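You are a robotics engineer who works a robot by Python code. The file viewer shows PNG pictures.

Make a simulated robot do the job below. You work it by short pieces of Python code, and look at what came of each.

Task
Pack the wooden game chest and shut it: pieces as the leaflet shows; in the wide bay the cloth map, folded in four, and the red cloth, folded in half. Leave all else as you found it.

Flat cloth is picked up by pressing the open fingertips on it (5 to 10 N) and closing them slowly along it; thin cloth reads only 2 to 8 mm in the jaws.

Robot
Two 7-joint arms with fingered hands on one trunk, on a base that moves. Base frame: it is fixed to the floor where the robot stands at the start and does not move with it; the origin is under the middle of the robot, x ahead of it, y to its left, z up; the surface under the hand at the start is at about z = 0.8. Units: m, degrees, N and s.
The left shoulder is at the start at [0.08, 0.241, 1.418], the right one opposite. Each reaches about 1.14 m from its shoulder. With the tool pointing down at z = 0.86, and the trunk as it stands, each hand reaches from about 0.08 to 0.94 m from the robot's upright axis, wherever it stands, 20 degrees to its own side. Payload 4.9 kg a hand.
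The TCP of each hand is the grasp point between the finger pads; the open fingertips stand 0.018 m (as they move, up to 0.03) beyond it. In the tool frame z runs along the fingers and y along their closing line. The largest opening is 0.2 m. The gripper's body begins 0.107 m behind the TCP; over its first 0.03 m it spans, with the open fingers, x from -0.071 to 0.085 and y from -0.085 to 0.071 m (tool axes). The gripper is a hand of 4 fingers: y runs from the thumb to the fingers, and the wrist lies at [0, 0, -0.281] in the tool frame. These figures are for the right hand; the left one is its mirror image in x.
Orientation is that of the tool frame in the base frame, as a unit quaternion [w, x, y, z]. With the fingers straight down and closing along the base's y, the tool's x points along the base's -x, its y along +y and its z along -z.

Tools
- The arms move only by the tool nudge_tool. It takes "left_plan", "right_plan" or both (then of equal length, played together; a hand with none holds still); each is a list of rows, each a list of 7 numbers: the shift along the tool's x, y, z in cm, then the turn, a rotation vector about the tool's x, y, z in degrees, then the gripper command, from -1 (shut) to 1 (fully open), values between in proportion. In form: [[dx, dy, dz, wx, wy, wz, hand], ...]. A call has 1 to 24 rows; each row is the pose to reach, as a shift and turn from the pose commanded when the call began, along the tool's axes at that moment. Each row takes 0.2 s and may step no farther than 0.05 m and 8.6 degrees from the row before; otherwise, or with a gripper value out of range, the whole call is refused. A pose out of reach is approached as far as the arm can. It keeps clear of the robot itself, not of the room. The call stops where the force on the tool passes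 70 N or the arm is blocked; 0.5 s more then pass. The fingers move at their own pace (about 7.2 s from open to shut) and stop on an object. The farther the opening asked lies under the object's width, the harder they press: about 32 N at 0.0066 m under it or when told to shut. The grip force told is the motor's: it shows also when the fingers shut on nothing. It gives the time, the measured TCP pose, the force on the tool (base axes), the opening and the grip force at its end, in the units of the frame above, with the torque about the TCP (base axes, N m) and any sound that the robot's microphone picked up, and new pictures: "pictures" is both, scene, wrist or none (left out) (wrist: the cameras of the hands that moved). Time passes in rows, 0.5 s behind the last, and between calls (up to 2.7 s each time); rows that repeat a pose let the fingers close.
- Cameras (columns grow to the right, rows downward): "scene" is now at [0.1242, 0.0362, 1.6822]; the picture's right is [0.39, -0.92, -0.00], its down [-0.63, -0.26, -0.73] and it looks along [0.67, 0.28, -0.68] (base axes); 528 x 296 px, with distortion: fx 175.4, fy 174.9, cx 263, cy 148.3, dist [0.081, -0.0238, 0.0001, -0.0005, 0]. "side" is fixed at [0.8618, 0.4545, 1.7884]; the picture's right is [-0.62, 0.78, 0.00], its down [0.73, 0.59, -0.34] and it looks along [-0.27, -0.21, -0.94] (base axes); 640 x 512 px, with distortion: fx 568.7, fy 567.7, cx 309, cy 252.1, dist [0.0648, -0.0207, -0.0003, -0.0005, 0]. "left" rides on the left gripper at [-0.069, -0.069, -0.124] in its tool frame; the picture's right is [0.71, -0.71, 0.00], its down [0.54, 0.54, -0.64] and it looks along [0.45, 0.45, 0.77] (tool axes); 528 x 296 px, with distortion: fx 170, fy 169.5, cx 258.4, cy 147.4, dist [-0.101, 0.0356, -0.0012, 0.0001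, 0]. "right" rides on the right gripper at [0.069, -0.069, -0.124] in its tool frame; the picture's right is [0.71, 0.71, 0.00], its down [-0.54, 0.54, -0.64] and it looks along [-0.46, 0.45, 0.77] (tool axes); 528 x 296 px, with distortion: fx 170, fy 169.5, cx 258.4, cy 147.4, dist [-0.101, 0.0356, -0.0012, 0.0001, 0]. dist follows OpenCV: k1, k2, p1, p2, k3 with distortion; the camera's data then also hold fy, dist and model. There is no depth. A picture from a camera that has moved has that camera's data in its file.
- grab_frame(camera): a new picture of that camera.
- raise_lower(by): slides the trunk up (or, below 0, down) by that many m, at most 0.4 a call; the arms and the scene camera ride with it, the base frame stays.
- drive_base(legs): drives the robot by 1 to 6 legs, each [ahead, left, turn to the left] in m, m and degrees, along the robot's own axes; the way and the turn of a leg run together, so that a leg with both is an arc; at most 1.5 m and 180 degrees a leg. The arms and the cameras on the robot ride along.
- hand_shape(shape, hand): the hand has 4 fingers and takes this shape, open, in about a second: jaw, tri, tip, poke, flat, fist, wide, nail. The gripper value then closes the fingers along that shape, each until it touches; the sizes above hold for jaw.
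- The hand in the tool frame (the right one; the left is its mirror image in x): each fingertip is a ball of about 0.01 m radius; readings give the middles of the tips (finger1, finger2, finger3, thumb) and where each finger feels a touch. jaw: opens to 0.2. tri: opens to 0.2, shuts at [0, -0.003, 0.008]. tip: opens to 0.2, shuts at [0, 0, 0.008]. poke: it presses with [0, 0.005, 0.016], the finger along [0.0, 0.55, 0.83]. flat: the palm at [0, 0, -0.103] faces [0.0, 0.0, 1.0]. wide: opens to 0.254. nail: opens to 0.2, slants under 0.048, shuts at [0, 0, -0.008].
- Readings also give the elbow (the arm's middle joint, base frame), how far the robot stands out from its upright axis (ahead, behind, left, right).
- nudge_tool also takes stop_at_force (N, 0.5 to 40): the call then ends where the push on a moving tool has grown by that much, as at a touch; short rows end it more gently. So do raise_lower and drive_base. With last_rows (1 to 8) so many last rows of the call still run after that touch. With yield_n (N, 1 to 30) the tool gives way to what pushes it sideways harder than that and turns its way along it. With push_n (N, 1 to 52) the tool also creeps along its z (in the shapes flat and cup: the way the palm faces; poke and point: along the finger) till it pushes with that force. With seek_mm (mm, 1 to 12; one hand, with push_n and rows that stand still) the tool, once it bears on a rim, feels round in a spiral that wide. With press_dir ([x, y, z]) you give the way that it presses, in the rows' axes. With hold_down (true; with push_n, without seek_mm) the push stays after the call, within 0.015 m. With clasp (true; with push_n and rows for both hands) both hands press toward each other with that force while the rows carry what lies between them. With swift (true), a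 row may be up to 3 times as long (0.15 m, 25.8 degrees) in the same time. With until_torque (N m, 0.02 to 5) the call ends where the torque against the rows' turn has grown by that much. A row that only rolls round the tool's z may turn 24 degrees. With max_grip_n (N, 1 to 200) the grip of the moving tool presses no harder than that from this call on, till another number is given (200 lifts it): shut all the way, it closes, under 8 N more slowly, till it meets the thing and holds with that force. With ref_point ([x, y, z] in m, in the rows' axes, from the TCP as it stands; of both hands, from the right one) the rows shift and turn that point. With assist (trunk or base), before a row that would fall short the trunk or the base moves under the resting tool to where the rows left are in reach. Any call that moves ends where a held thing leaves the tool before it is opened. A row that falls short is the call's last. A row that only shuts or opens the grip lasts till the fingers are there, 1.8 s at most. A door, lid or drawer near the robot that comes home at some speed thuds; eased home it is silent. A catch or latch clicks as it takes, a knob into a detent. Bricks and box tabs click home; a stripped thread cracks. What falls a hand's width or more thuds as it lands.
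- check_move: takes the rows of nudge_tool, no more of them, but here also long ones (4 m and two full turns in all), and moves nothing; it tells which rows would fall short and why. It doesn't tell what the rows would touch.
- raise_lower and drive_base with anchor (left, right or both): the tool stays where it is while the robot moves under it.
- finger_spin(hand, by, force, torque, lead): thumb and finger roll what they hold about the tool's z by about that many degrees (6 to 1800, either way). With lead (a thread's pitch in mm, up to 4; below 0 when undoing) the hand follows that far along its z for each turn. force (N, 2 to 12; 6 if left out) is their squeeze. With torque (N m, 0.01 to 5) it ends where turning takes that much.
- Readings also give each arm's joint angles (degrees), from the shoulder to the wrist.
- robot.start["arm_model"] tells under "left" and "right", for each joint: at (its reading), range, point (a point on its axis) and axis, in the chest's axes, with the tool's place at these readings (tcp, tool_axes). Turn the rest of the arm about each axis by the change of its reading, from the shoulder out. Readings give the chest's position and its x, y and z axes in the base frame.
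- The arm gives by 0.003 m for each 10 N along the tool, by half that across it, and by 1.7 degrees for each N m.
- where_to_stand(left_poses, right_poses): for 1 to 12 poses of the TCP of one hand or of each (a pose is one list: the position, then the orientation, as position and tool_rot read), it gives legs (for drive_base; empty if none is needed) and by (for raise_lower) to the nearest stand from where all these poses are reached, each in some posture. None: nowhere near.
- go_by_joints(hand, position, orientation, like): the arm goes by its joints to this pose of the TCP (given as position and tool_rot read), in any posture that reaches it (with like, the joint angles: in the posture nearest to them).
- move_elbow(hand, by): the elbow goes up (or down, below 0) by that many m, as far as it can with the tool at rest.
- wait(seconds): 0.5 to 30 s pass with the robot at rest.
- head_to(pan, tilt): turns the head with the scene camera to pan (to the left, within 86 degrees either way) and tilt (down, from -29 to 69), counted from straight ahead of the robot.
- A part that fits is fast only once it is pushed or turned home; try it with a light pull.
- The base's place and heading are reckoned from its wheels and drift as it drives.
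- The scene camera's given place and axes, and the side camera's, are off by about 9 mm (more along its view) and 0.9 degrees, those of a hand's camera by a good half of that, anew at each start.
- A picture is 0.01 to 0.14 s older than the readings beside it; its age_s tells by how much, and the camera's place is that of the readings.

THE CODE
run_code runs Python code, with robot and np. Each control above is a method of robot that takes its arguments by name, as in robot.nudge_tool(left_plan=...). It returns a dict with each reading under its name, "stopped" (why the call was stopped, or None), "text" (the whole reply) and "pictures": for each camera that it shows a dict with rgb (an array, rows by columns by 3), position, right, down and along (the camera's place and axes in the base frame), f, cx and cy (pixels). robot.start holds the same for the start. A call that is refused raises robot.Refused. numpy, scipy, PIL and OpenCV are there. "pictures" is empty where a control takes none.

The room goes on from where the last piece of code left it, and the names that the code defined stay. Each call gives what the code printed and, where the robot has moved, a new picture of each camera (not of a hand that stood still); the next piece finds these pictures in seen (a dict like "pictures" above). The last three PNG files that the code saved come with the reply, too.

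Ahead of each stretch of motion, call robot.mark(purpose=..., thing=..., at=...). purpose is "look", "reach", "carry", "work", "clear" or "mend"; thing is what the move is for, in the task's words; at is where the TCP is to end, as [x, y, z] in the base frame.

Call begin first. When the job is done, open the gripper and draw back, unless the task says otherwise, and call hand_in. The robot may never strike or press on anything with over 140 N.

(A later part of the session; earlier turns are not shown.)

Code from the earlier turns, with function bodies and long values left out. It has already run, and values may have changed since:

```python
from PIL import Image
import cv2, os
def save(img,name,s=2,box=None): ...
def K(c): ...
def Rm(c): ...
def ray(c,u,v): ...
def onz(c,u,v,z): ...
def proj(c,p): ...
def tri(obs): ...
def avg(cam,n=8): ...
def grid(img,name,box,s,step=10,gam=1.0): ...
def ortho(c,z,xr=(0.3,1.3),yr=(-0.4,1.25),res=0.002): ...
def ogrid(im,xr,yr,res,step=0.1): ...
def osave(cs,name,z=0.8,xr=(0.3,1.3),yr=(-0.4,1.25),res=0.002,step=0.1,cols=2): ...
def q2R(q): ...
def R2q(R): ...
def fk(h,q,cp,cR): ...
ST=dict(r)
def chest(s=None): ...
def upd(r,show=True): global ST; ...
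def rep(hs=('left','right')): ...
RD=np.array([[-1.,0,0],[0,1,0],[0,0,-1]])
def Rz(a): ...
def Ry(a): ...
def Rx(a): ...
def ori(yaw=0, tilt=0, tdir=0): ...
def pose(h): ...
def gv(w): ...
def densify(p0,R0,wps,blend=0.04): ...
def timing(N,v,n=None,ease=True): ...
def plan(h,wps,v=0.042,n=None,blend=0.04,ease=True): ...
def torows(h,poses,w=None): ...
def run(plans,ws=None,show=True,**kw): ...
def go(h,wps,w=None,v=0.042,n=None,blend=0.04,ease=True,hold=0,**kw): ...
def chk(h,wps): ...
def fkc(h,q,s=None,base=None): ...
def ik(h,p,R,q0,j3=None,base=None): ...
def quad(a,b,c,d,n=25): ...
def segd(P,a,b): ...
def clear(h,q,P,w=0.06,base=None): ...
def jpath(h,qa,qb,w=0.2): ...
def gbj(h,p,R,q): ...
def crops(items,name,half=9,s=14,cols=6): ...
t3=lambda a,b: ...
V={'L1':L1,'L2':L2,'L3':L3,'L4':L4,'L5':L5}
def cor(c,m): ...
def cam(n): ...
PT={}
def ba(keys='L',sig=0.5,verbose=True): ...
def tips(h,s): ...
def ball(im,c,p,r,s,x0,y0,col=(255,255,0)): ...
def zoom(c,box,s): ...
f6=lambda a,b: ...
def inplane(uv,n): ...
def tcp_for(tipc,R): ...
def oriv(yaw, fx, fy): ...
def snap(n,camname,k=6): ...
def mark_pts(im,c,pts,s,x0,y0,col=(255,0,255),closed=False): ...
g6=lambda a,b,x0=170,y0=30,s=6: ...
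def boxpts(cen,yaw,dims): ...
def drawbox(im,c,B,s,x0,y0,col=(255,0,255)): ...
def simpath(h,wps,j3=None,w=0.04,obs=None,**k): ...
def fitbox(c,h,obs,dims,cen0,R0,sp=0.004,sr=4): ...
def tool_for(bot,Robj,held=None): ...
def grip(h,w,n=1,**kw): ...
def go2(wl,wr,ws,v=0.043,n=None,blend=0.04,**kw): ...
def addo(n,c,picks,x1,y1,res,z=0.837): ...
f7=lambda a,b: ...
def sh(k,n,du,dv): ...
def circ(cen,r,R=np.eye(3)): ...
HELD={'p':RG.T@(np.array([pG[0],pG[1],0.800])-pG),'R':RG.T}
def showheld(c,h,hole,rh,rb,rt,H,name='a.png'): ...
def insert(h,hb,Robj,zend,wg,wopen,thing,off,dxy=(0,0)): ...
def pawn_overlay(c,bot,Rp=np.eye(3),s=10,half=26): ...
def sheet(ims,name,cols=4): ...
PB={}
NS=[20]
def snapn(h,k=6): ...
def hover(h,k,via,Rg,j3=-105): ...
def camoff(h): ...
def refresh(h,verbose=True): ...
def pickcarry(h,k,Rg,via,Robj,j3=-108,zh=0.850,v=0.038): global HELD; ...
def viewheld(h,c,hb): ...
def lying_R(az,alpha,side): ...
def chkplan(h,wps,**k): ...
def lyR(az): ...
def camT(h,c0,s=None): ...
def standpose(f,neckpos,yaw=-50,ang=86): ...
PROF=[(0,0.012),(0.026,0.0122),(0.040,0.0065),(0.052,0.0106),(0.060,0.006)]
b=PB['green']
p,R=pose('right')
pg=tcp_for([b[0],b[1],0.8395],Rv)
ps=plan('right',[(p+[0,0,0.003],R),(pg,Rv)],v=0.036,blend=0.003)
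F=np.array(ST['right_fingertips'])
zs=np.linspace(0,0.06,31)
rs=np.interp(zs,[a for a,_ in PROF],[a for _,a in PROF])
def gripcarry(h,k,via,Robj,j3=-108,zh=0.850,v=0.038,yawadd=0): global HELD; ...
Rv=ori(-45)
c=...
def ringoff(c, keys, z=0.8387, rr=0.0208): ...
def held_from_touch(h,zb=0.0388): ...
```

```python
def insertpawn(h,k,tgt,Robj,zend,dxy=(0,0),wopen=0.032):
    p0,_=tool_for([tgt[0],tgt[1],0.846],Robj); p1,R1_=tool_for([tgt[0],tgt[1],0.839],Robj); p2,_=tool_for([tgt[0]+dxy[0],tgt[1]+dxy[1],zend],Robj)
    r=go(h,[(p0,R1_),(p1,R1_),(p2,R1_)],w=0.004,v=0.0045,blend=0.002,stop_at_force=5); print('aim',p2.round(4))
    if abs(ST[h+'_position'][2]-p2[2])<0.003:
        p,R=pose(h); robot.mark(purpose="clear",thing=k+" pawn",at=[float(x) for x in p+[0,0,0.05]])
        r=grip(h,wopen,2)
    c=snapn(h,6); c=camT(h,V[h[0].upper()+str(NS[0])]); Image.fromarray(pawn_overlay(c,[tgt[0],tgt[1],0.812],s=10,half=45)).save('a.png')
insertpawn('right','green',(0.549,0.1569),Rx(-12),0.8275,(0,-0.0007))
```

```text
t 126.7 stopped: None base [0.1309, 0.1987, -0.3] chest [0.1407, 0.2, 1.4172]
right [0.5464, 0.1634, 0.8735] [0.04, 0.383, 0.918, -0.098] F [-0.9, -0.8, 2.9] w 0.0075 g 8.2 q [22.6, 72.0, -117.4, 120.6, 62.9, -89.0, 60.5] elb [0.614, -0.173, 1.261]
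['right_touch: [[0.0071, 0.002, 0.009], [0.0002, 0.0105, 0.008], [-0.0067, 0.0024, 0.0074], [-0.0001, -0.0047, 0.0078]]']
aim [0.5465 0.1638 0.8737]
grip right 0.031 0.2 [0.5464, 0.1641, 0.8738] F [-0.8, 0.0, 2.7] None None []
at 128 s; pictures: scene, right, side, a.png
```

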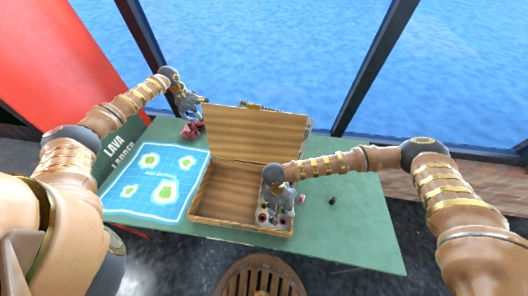

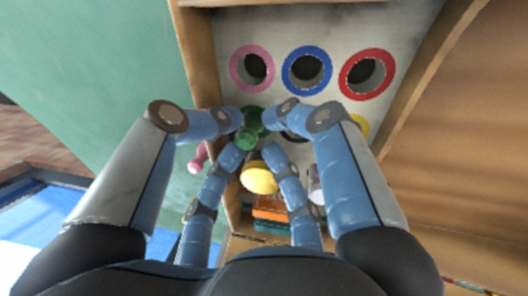

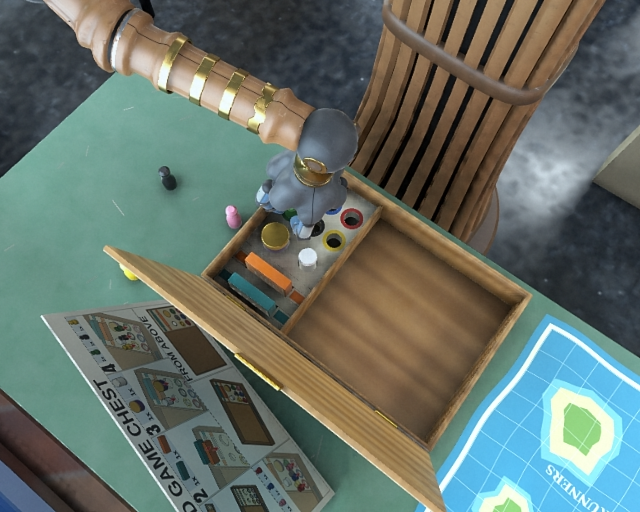

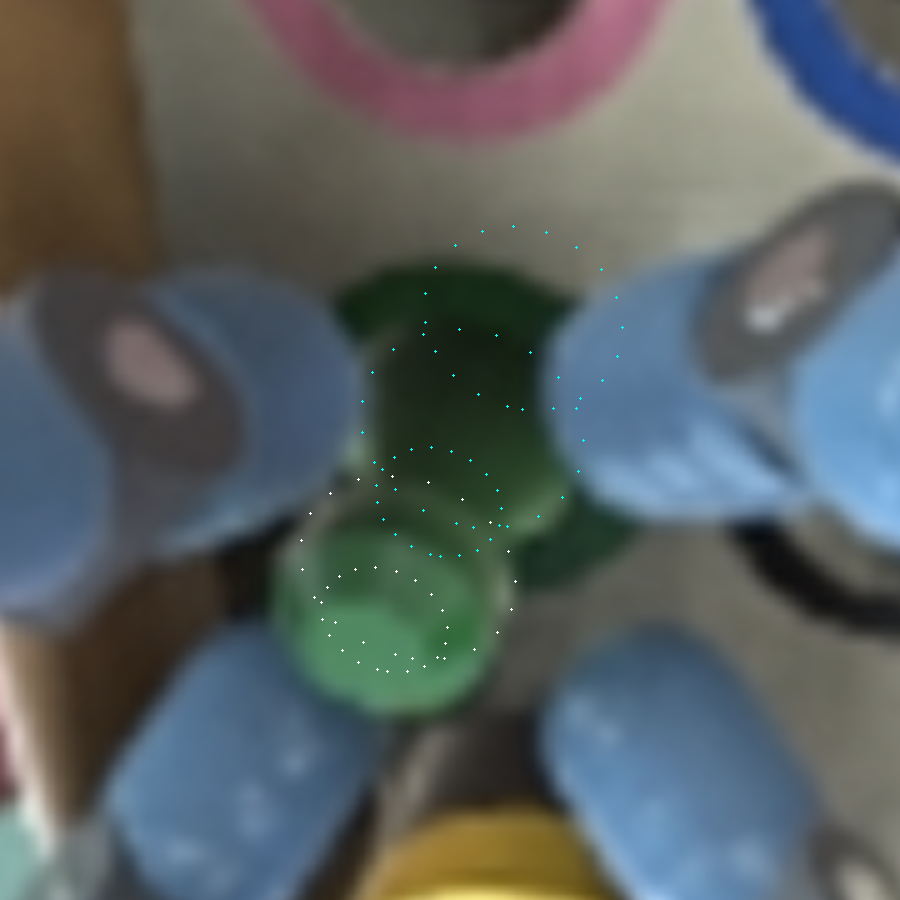

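```python
p,R=pose('right')
r=go('right',[(p+[0.0012,-0.002,0.004],R),(p+[0.002,-0.004,0.022],R)],w=0.035,v=0.007,blend=0.002)
Rv=ori(-45)
def hover(h,k,via,Rg,j3=-105,w=0.035):
    b=PB[k]; wps=via+[(tcp_for([b[0],b[1],0.880],Rg),Rg)]
    simpath(h,wps,j3,w=0.035,blend=0.025)
    robot.mark(purpose="reach",thing=k+" pawn",at=[float(x) for x in tcp_for([b[0],b[1],0.84],Rg)])
    r=go(h,wps,w=w,v=0.04,blend=0.02); c=snapn(h); c=camT(h,V[h[0].upper()+str(NS[0])])
    Image.fromarray(pawn_overlay(c,b,s=12,half=32)).save('a.png'); return c
c=hover('right','black',[(p+[0.004,-0.008,0.06],R),([0.62,-0.04,0.925],Rv)],Rv,j3=-118)
cs=snap('S25','side',6); grid(cs['rgb'],'b.png',(190,160,390,350),5,10)
```

```text
t 129.5 stopped: None base [0.1309, 0.1988, -0.3] chest [0.1408, 0.2001, 1.4172]
right [0.5485, 0.1598, 0.896] [0.04, 0.382, 0.918, -0.097] F [-0.3, 1.0, 2.0] w 0.0336 g 0.0 q [23.5, 73.3, -115.6, 122.6, 64.7, -90.5, 60.6] elb [0.616, -0.18, 1.272]
9 rows; end q [  63.   77. -118.  123.   63.  -75.   21.] {}
t 131.8 stopped: None base [0.1309, 0.1988, -0.3] chest [0.1407, 0.1983, 1.4171]
right [0.6373, -0.0723, 0.8872] [-0.001, 0.382, 0.924, -0.001] F [-0.2, 0.1, 1.9] w 0.0337 g 0.1 q [60.3, 82.8, -121.6, 122.4, 65.5, -68.1, 23.7] elb [0.461, -0.41, 1.34]
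at 132 s; pictures: scene, right, side, a.png, b.png
```

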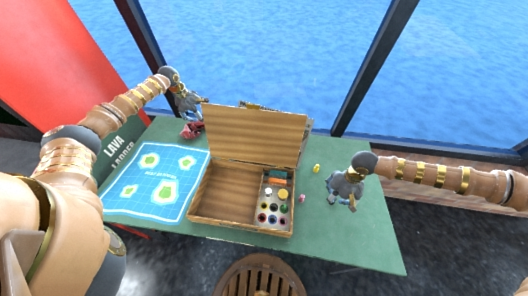

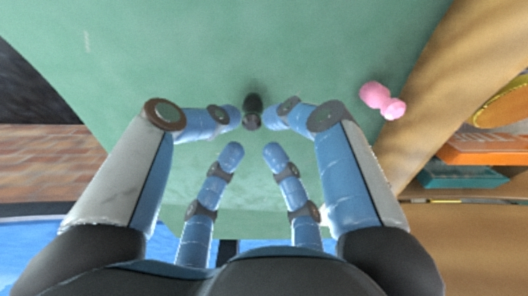

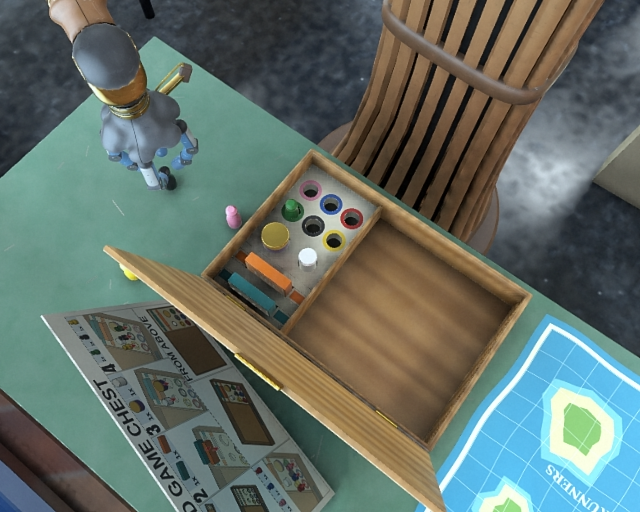

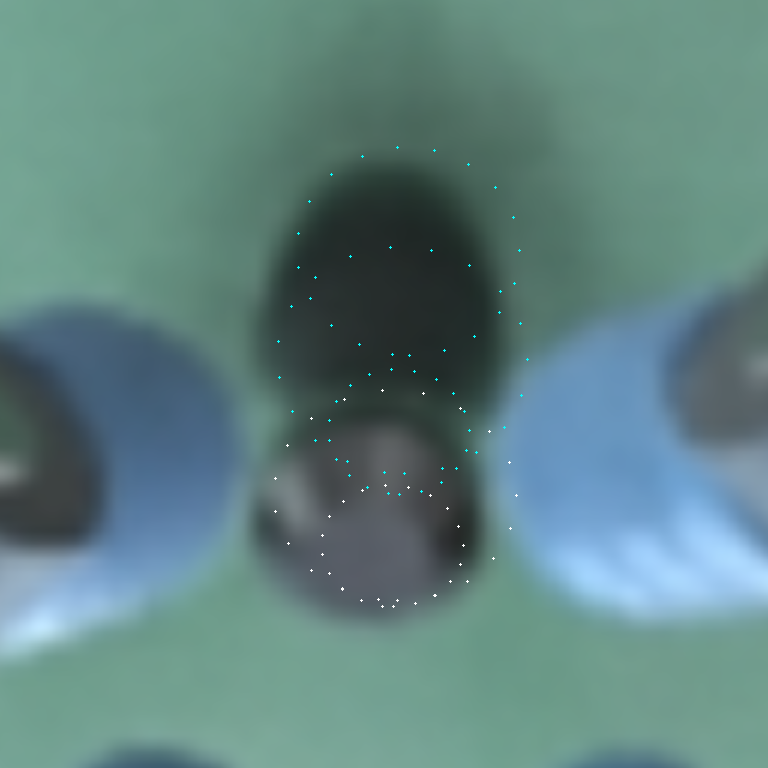

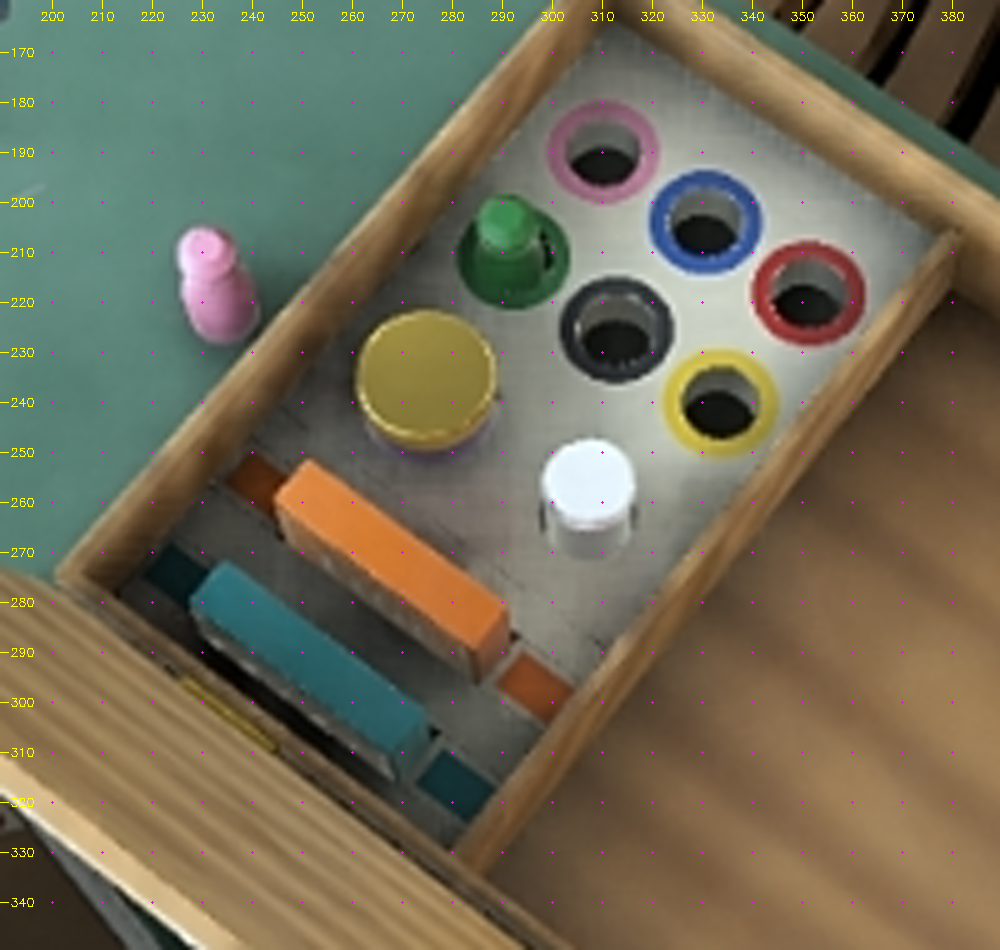

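```python
def lower_on(h,k,Rg,d=(0,0)):
    PB[k][:2]+=d; b=PB[k]; pg=tcp_for([b[0],b[1],0.8395],Rg)
    return go(h,[(pg+[0,0,0.028],Rg),(pg,Rg)],w=0.035,v=0.014,blend=0.003,stop_at_force=6)
def gripcarry(h,k,via,Robj,j3=-108,zh=0.850,v=0.038,yawadd=0,off=(0,0),rings=('pink','blue','red')):
    global HELD
    b=PB[k]
    r=grip(h,0.004,3,max_grip_n=8)
    if not(ST[h+'_grip_force']>4 and r.get(h+'_touch') and all(t is not None for t in r[h+'_touch'])): print('no grip'); return
    pG,RG=pose(h)
    HELD={'p':held_from_touch(h),'R':RD.T@Rz(-yawadd)}
    hb=PT['h_'+k]+[off[0],off[1],0]; pH,RH=tool_for([hb[0],hb[1],zh],Robj)
    wps=via(pG,RG,pH,RH)+[(pH,RH)]
    simpath(h,wps,j3,w=0.025,blend=0.02)
    robot.mark(purpose="carry",thing=k+" pawn",at=[float(x) for x in pH-[0,0,0.023]])
    r=go(h,wps,w=0.004,v=v,blend=0.02); c=snapn(h,8); c=camT(h,V[h[0].upper()+str(NS[0])])
    if not r['stopped']: HELD['p']=(HELD['p']+held_from_touch(h))/2
    print(ringoff(c,rings)); viewheld(h,c,hb); return c
r=lower_on('right','black',Rv,(0.0015,-0.0019))
c=gripcarry('right','black',lambda pG,RG,pH,RH:[(pG+[0,0.003,0.05],RG),([0.60,0.03,0.95],RG),([0.555,0.15,0.953],RH),([pH[0],pH[1],0.945],RH)],np.eye(3),yawadd=-45,j3=-115,off=(0.0015,-0.002))
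```

```text
t 133.8 stopped: None base [0.1309, 0.1988, -0.3] chest [0.1405, 0.1984, 1.4171]
right [0.6387, -0.0737, 0.8481] [0.0, 0.382, 0.924, -0.001] F [-1.3, -0.5, 1.9] w 0.0337 g 0.0 q [59.8, 79.5, -124.3, 118.8, 62.1, -66.5, 22.9] elb [0.46, -0.404, 1.313]
grip right 0.0117 8.1 [0.6385, -0.0737, 0.8482] F [-1.1, -0.7, 2.0] None [[0.0078, 0.0009, 0.008], [0.0, 0.0082, 0.0066], [-0.0077, 0.0007, 0.0075], [0.001, -0.0065, 0.007]] []
12 rows; end q [  25.   73. -115.  124.   62.  -80.   60.] {}
t 138.8 stopped: None base [0.1309, 0.1988, -0.3] chest [0.1407, 0.2003, 1.4167]
right [0.5486, 0.2044, 0.8958] [0.002, 0.383, 0.924, 0.004] F [-0.1, -0.5, 1.1] w 0.0116 g 8.3 q [27.2, 71.1, -114.5, 124.7, 59.6, -81.8, 58.7] elb [0.601, -0.203, 1.256]
['right_touch: [[0.0072, 0.0001, 0.0083], [-0.0009, 0.0074, 0.0063], [-0.0072, -0.0005, 0.0075], [-0.0004, -0.0064, 0.0072]]']
{'pink': array([ 2.5, -1.5, 36.7]), 'blue': array([  2. ,  -1.5, 130.9]), 'red': array([  2. ,  -1.5, 116.7])}
bottom [0.5494 0.2052 0.8497] hole [0.5486 0.204  0.839 ]
at 139 s; pictures: scene, right, side, a.png
```

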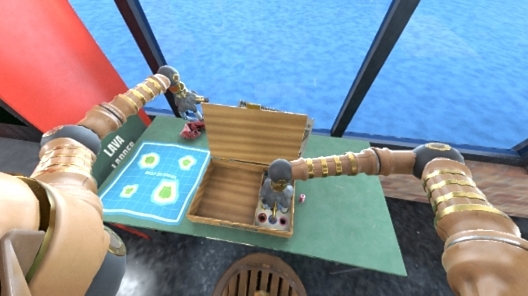

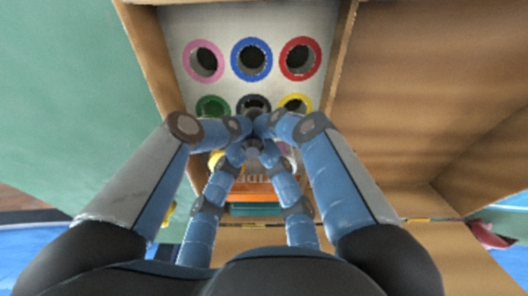

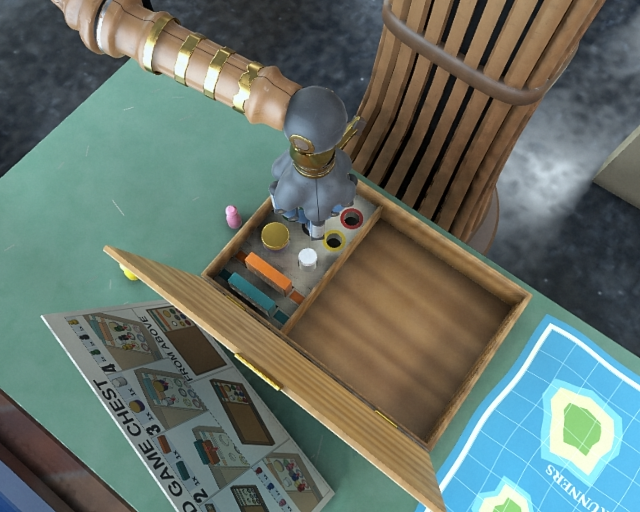

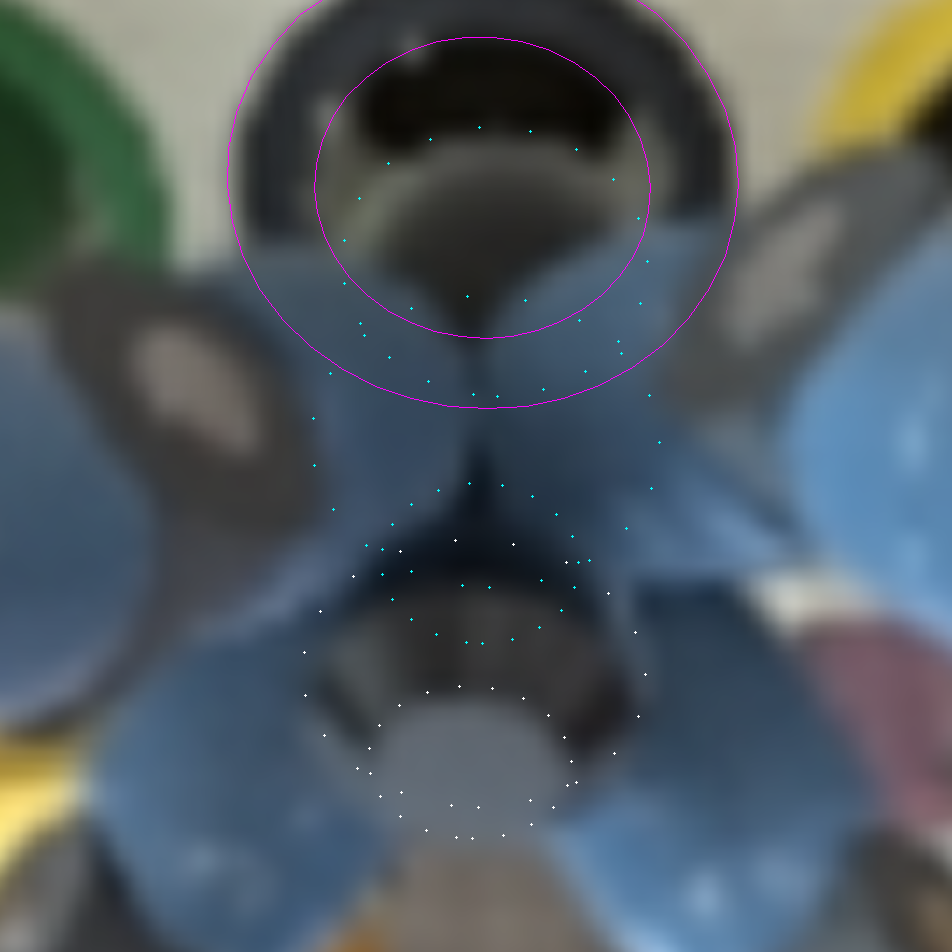

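```python
insertpawn('right','black',(0.5486,0.2043),np.eye(3),0.825)
if ST['right_width']>0.028 and not any(r_ for r_ in [ST['stopped']]):
    p,R=pose('right')
    r=go('right',[(p+[0,0,0.024],R)],w=0.035,v=0.009)
    PB['yellow'][:2]+=(0.0012,-0.0015)
    c=hover('right','yellow',[(p+[0.004,-0.008,0.06],R),([0.66,0.02,0.935],Rv),([0.80,-0.015,0.925],Rv)],Rv,j3=-112)
    cs=snap('S26','side',6); grid(cs['rgb'],'b.png',(190,160,390,350),5,10)
```

```text
t 140.7 stopped: None base [0.1309, 0.1988, -0.3] chest [0.1406, 0.2, 1.4168]
right [0.5479, 0.2032, 0.8716] [-0.001, 0.383, 0.924, -0.004] F [-0.5, -0.9, 1.7] w 0.0112 g 8.2 q [26.6, 70.0, -116.5, 122.2, 58.6, -80.4, 58.0] elb [0.599, -0.198, 1.246]
['right_touch: [[0.0079, 0.0, 0.0077], [0.0, 0.0079, 0.008], [-0.0064, -0.0002, 0.0083], [0.0006, -0.0072, 0.0074]]']
aim [0.5481 0.2038 0.8711]
grip right 0.0316 0.2 [0.5481, 0.2033, 0.8717] F [0.1, -0.7, 1.6] None None []
t 143.4 stopped: None base [0.1309, 0.1988, -0.3] chest [0.1407, 0.2, 1.4168]
right [0.5479, 0.2028, 0.8957] [0.0, 0.383, 0.924, -0.003] F [-0.8, -0.7, 0.4] w 0.0353 g 0.0 q [26.9, 71.2, -114.3, 124.3, 60.5, -82.2, 58.5] elb [0.602, -0.201, 1.257]
12 rows; end q [  41.   80. -112.   95.   77.  -69.   13.] {('lid', 'fore'): (0.066, 4.0), ('lid', 'wr'): (0.066, 4.0), ('lid', 'body'): (0.058, 4.0), ('leaf', 'body'): (0.052, 4.0), ('leaf', 'fing'): (0.047, 4.0)}
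t 146.4 stopped: None base [0.1309, 0.1988, -0.3] chest [0.1413, 0.199, 1.4165]
right [0.8111, -0.0007, 0.8874] [-0.002, 0.383, 0.924, 0.001] F [-0.9, -0.8, 1.5] w 0.0354 g 0.1 q [41.6, 79.2, -111.0, 95.0, 76.7, -70.2, 12.4] elb [0.564, -0.306, 1.318]
at 146 s; pictures: scene, right, side, a.png, b.png
```

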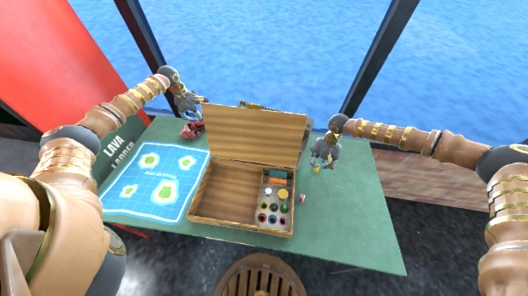

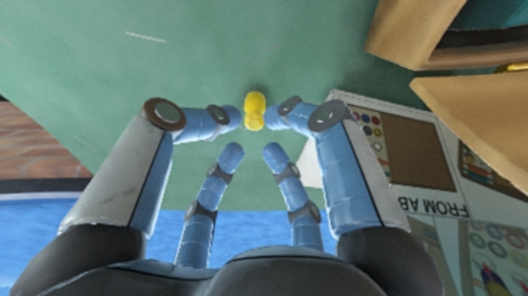

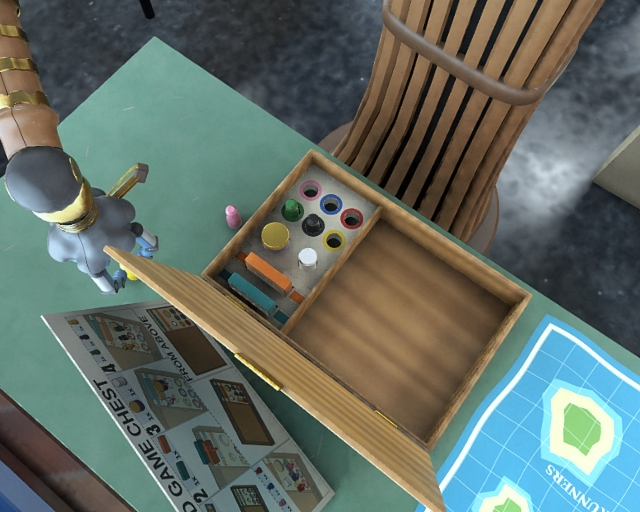

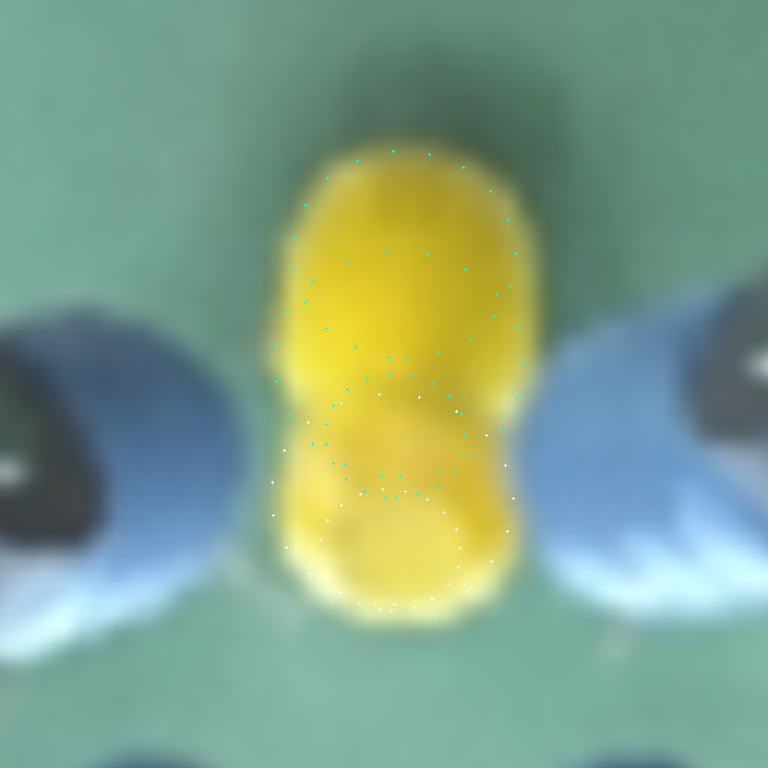

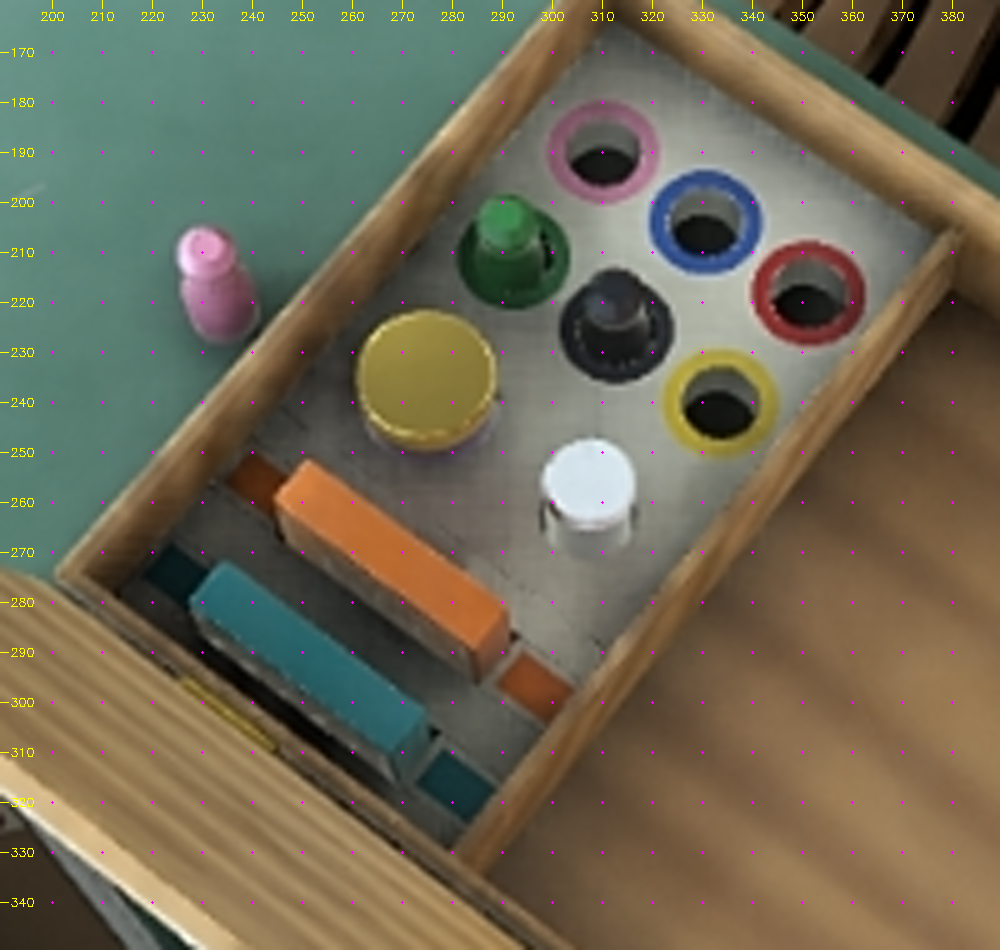

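```python
r=lower_on('right','yellow',Rv,(0.0003,0.0006))
c=gripcarry('right','yellow',lambda pG,RG,pH,RH:[(pG+[-0.003,-0.002,0.05],RG),([0.70,0.0,0.95],RG),([0.58,0.14,0.955],RH),([pH[0],pH[1],0.948],RH)],Rx(10),yawadd=-45,j3=-112,off=(0.0015,-0.0015))
```

```text
t 148.5 stopped: None base [0.1309, 0.1988, -0.3] chest [0.1414, 0.199, 1.4163]
right [0.8115, -0.0, 0.8469] [0.0, 0.383, 0.924, 0.001] F [-0.5, -0.9, 1.9] w 0.0354 g 0.0 q [40.5, 76.5, -113.1, 91.6, 74.6, -67.6, 11.7] elb [0.564, -0.296, 1.296]
grip right 0.0097 5.7 [0.8116, -0.0, 0.847] F [-0.5, -0.7, 1.7] None [[0.0061, 0.0001, 0.0084], [-0.0013, 0.0078, 0.0094], [-0.0098, 0.001, 0.0081], [-0.001, -0.007, 0.0076]] []
14 rows; end q [  30.   66. -112.  125.   56.  -78.   56.] {('lid', 'fore'): (0.067, 0.4), ('lid', 'wr'): (0.067, 0.4), ('lid', 'body'): (0.059, 0.4), ('leaf', 'body'): (0.048, 0.4), ('leaf', 'fing'): (0.045, 0.4)}
t 154.0 stopped: None base [0.1309, 0.1987, -0.3] chest [0.1406, 0.2, 1.4167]
right [0.5466, 0.2448, 0.8957] [-0.035, 0.38, 0.921, 0.079] F [-0.6, -0.6, 0.8] w 0.0112 g 7.6 q [29.4, 68.2, -113.8, 124.7, 56.6, -74.8, 56.4] elb [0.587, -0.213, 1.235]
['right_touch: [[0.0057, 0.0002, 0.0088], [-0.0011, 0.0083, 0.0079], [-0.0095, 0.001, 0.0077], [-0.0015, -0.0067, 0.0069]]']
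{'pink': array([ 2.5, -1. , 37.8]), 'blue': array([  2. ,  -1. , 140.2]), 'red': array([  2. ,  -1. , 121.3])}
bottom [0.5481 0.252  0.8493] hole [0.548  0.2515 0.8392]
at 154 s; pictures: scene, right, side, a.png
```

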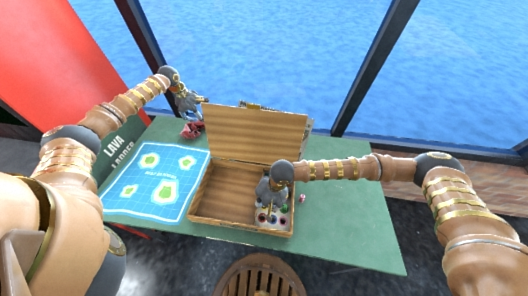

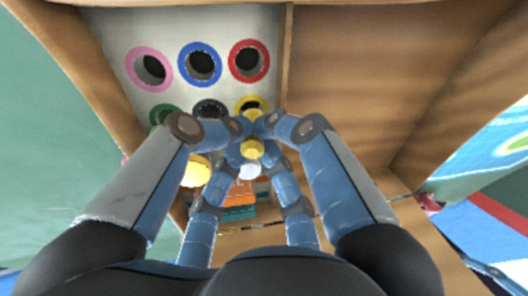

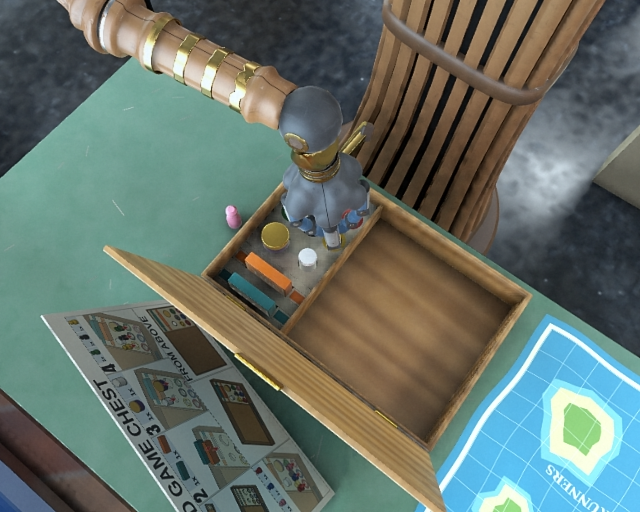

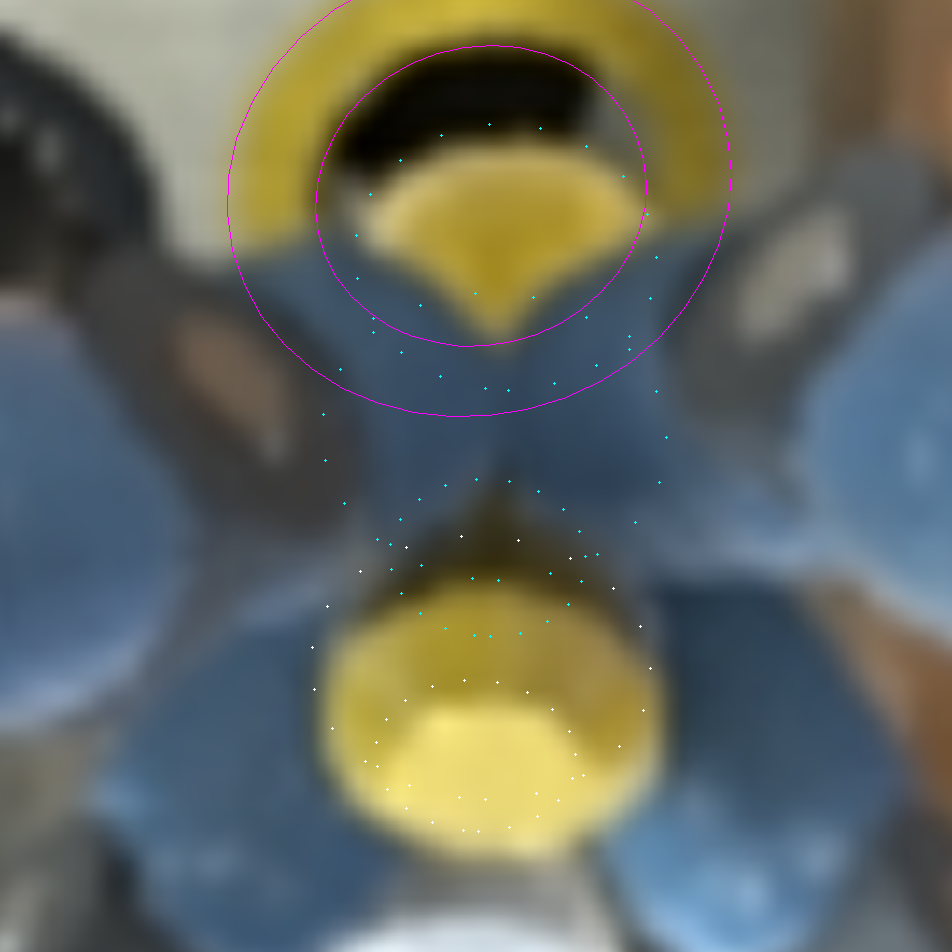

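```python
insertpawn('right','yellow',(0.5477,0.2513),Rx(10),0.827,(0,0.0006))
if ST['right_width']>0.028 and not ST['stopped']:
    p,R=pose('right')
    r=go('right',[(p+[0.0003,0.002,0.004],R),(p+[0.0005,0.004,0.024],R)],w=0.035,v=0.008,blend=0.002)
    PB['pink'][:2]+=(0.0015,-0.0012)
    Rp_=Rx(16)@Rv
    c=hover('right','pink',[(p+[0.002,-0.004,0.055],R),([0.605,0.085,0.928],Rp_)],Rp_,j3=-116)
    cs=snap('S27','side',6); grid(cs['rgb'],'b.png',(190,160,390,350),5,10)
```

```text
t 155.9 stopped: None base [0.1309, 0.1988, -0.3] chest [0.1404, 0.2, 1.4167]
right [0.546, 0.2442, 0.8737] [-0.031, 0.384, 0.919, 0.081] F [-0.9, -0.1, 1.3] w 0.0116 g 8.4 q [29.8, 66.6, -115.7, 123.2, 53.9, -73.6, 56.4] elb [0.581, -0.213, 1.223]
['right_touch: [[0.0061, -0.0002, 0.0077], [-0.0007, 0.0078, 0.0081], [-0.01, 0.0016, 0.0072], [-0.0007, -0.0066, 0.0082]]']
aim [0.5459 0.2446 0.8733]
grip right 0.0325 0.1 [0.5463, 0.244, 0.8735] F [0.2, -0.3, 0.8] None None []
t 158.6 stopped: None base [0.1309, 0.1988, -0.3] chest [0.1407, 0.2001, 1.4177]
right [0.5463, 0.2482, 0.8981] [-0.03, 0.384, 0.919, 0.081] F [0.0, -0.7, -0.2] w 0.0363 g 0.1 q [29.0, 68.0, -113.6, 124.9, 55.8, -75.2, 57.5] elb [0.588, -0.21, 1.235]
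8 rows; end q [  59.   69. -116.  124.   63.  -67.   26.] {}
t 160.6 stopped: None base [0.1309, 0.1988, -0.3] chest [0.1407, 0.1989, 1.4169]
right [0.6225, 0.0731, 0.8863] [-0.054, 0.378, 0.916, 0.127] F [0.1, -0.7, 0.6] w 0.0363 g 0.1 q [55.4, 75.5, -119.5, 123.3, 65.3, -59.5, 28.5] elb [0.484, -0.376, 1.285]
at 161 s; pictures: scene, right, side, a.png, b.png
```

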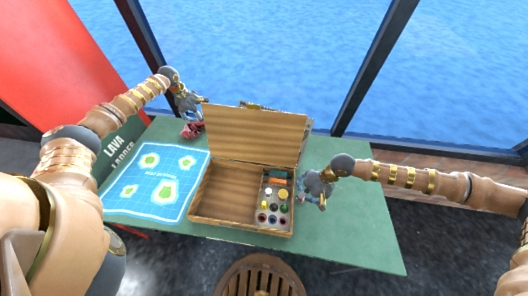

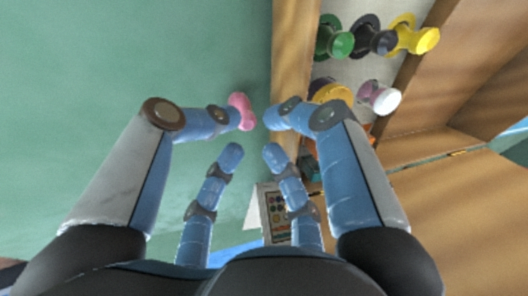

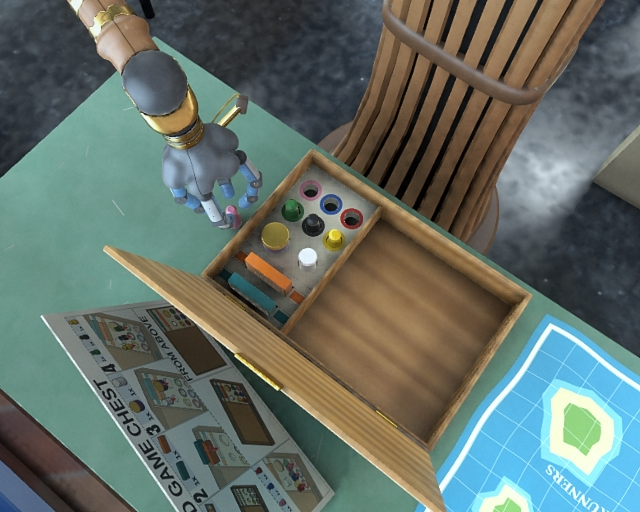

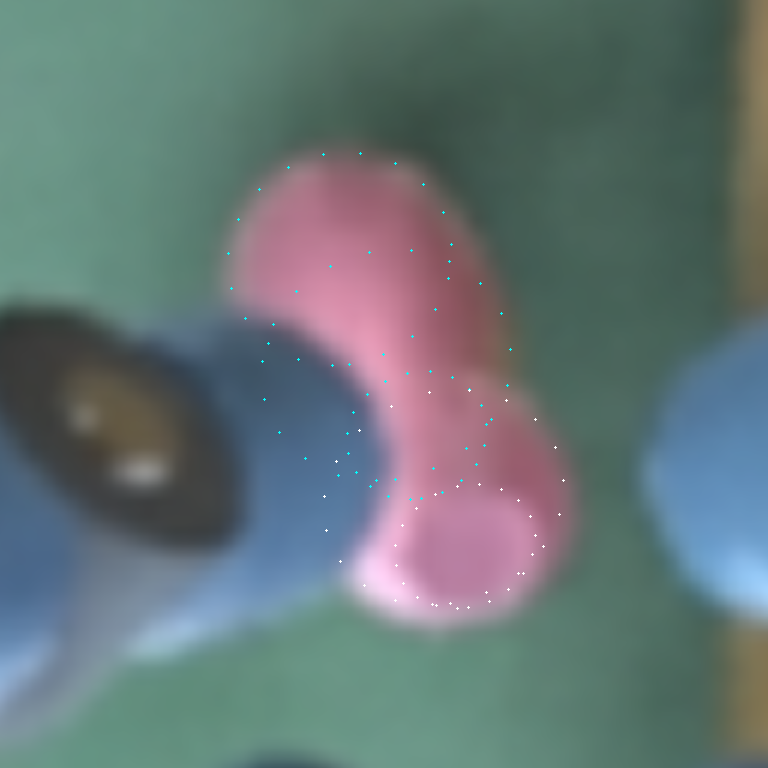

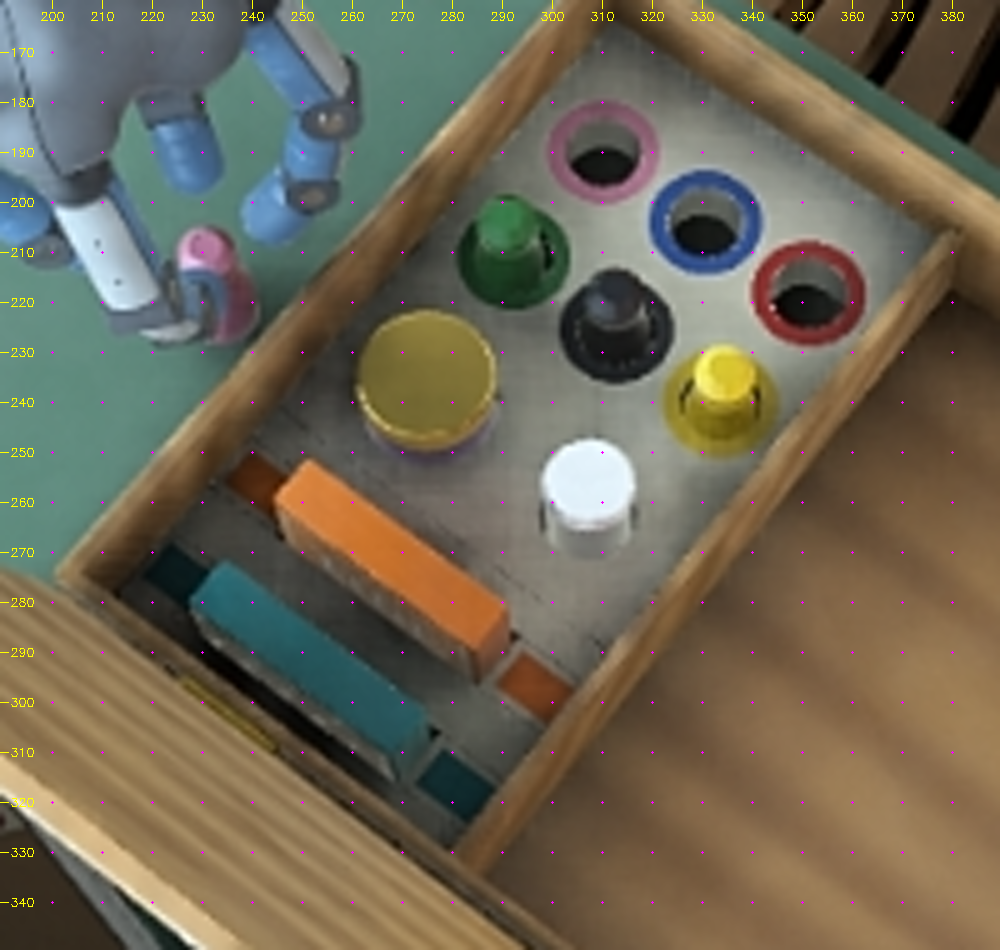

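```python
PB['pink'][:2]+=(0.0002,0.0008); b=PB['pink']; pg=tcp_for([b[0],b[1],0.840],Rp_)
r=go('right',[(pg+[0,0,0.028],Rp_),(pg,Rp_)],w=0.034,v=0.012,blend=0.003,stop_at_force=5)
if not r['stopped']:
    c=gripcarry('right','pink',lambda pG,RG,pH,RH:[(pG+[0,-0.006,0.05],RG),([0.585,0.075,0.95],ori(-45)),([0.515,0.15,0.955],RH),([pH[0],pH[1],0.945],RH)],Rx(-12),yawadd=-45,j3=-118,off=(0.0018,-0.0018),zh=0.853,rings=('blue','red'))
```

```text
t 162.5 stopped: None base [0.1309, 0.1988, -0.3] chest [0.1404, 0.1987, 1.4169]
right [0.621, 0.0736, 0.8486] [-0.054, 0.378, 0.916, 0.127] F [1.6, -1.6, 0.7] w 0.0363 g 0.1 q [55.2, 72.5, -122.2, 120.1, 62.2, -57.9, 27.5] elb [0.48, -0.37, 1.261]
grip right 0.011 6.0 [0.6212, 0.0731, 0.848] F [1.4, -1.7, 0.5] None [[0.0082, -0.0009, 0.0072], [-0.0001, 0.0074, 0.0073], [-0.0065, 0.0011, 0.0073], [-0.0005, -0.0073, 0.0093]] []
10 rows; end q [  19.   74. -118.  127.   65.  -90.   69.] {}
t 166.9 stopped: None base [0.1309, 0.1987, -0.3] chest [0.1407, 0.2003, 1.4167]
right [0.4952, 0.1655, 0.8986] [0.039, 0.382, 0.918, -0.096] F [-0.2, 0.7, 2.2] w 0.0103 g 8.1 q [20.7, 73.5, -118.1, 127.9, 63.9, -90.4, 68.9] elb [0.622, -0.161, 1.271]
['right_touch: [[0.0075, 0.0003, 0.0072], [-0.0015, 0.0074, 0.008], [-0.0063, 0.0003, 0.0073], [0.0003, -0.0079, 0.0088]]']
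{'blue': array([ 2. , -1.5, 44. ]), 'red': array([ 2. , -1.5, 63.4])}
bottom [0.4945 0.1563 0.8529] hole [0.4948 0.1562 0.8378]
at 167 s; pictures: scene, right, side, a.png
```

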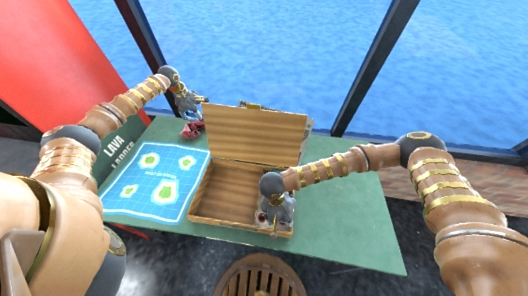

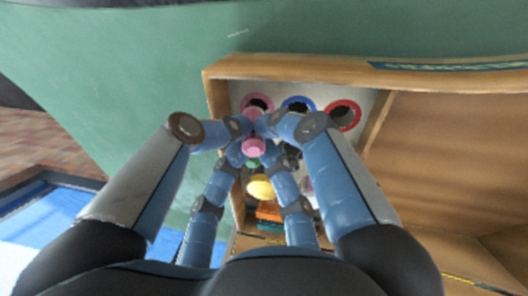

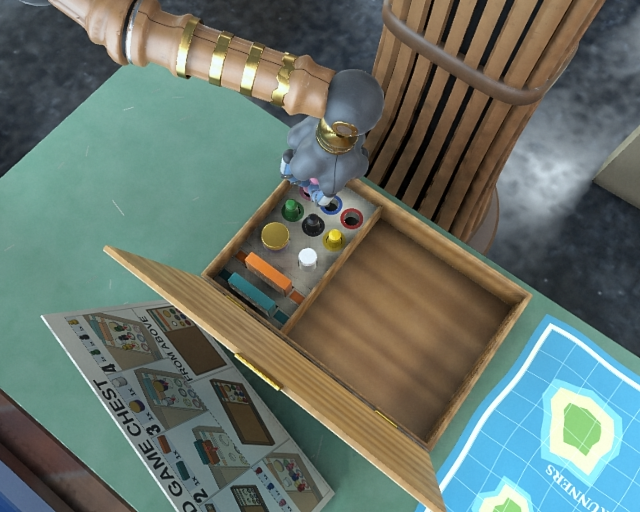

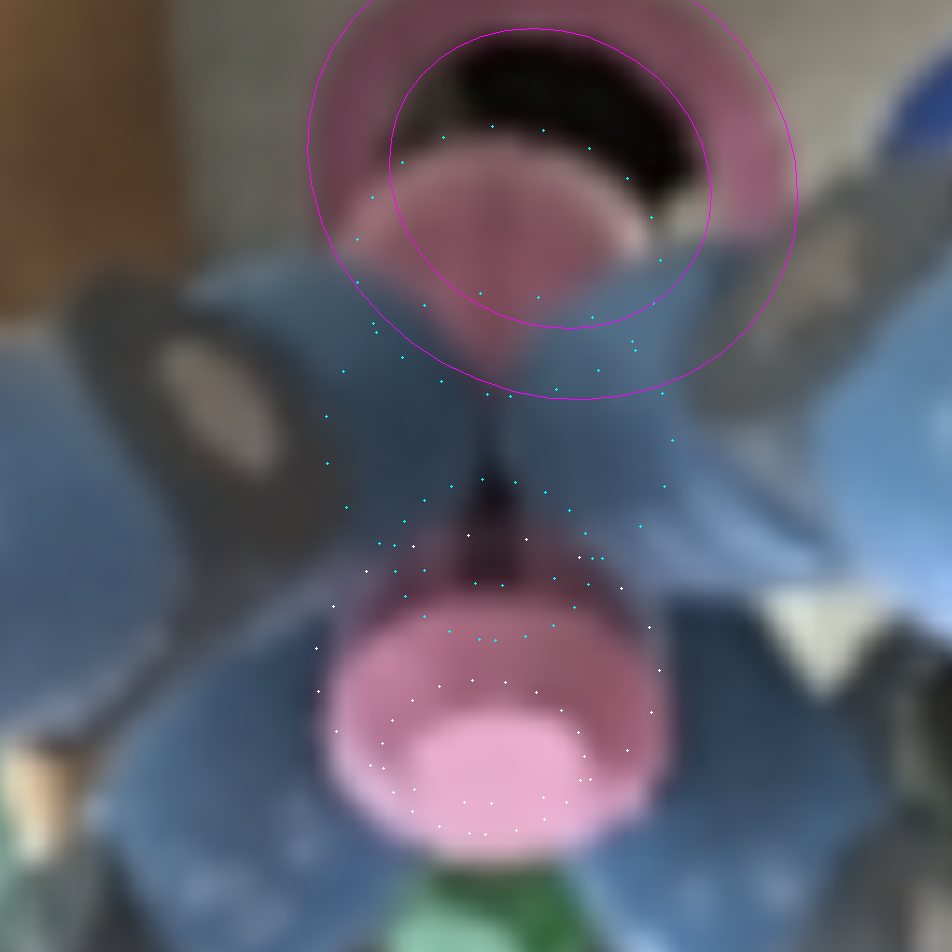

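```python
insertpawn('right','pink',(0.4944,0.1578),Rx(-11),0.829,(0,-0.0005),wopen=0.031)
```

```text
t 168.8 stopped: None base [0.1309, 0.1987, -0.3] chest [0.1405, 0.2001, 1.4165]
right [0.4956, 0.1657, 0.8756] [0.038, 0.383, 0.919, -0.089] F [-1.6, -0.4, 2.7] w 0.0108 g 7.7 q [20.9, 72.4, -120.4, 126.3, 61.3, -88.0, 68.3] elb [0.618, -0.162, 1.2619]
['right_touch: [[0.0083, 0.0004, 0.0066], [-0.0013, 0.0083, 0.008], [-0.0073, 0.0004, 0.0086], [0.0002, -0.007, 0.0085]]']
aim [0.495  0.1658 0.8748]
grip right 0.0321 0.0 [0.4957, 0.1659, 0.8754] F [-0.9, 0.5, 2.0] None None []
at 170 s; pictures: scene, right, side, a.png
```

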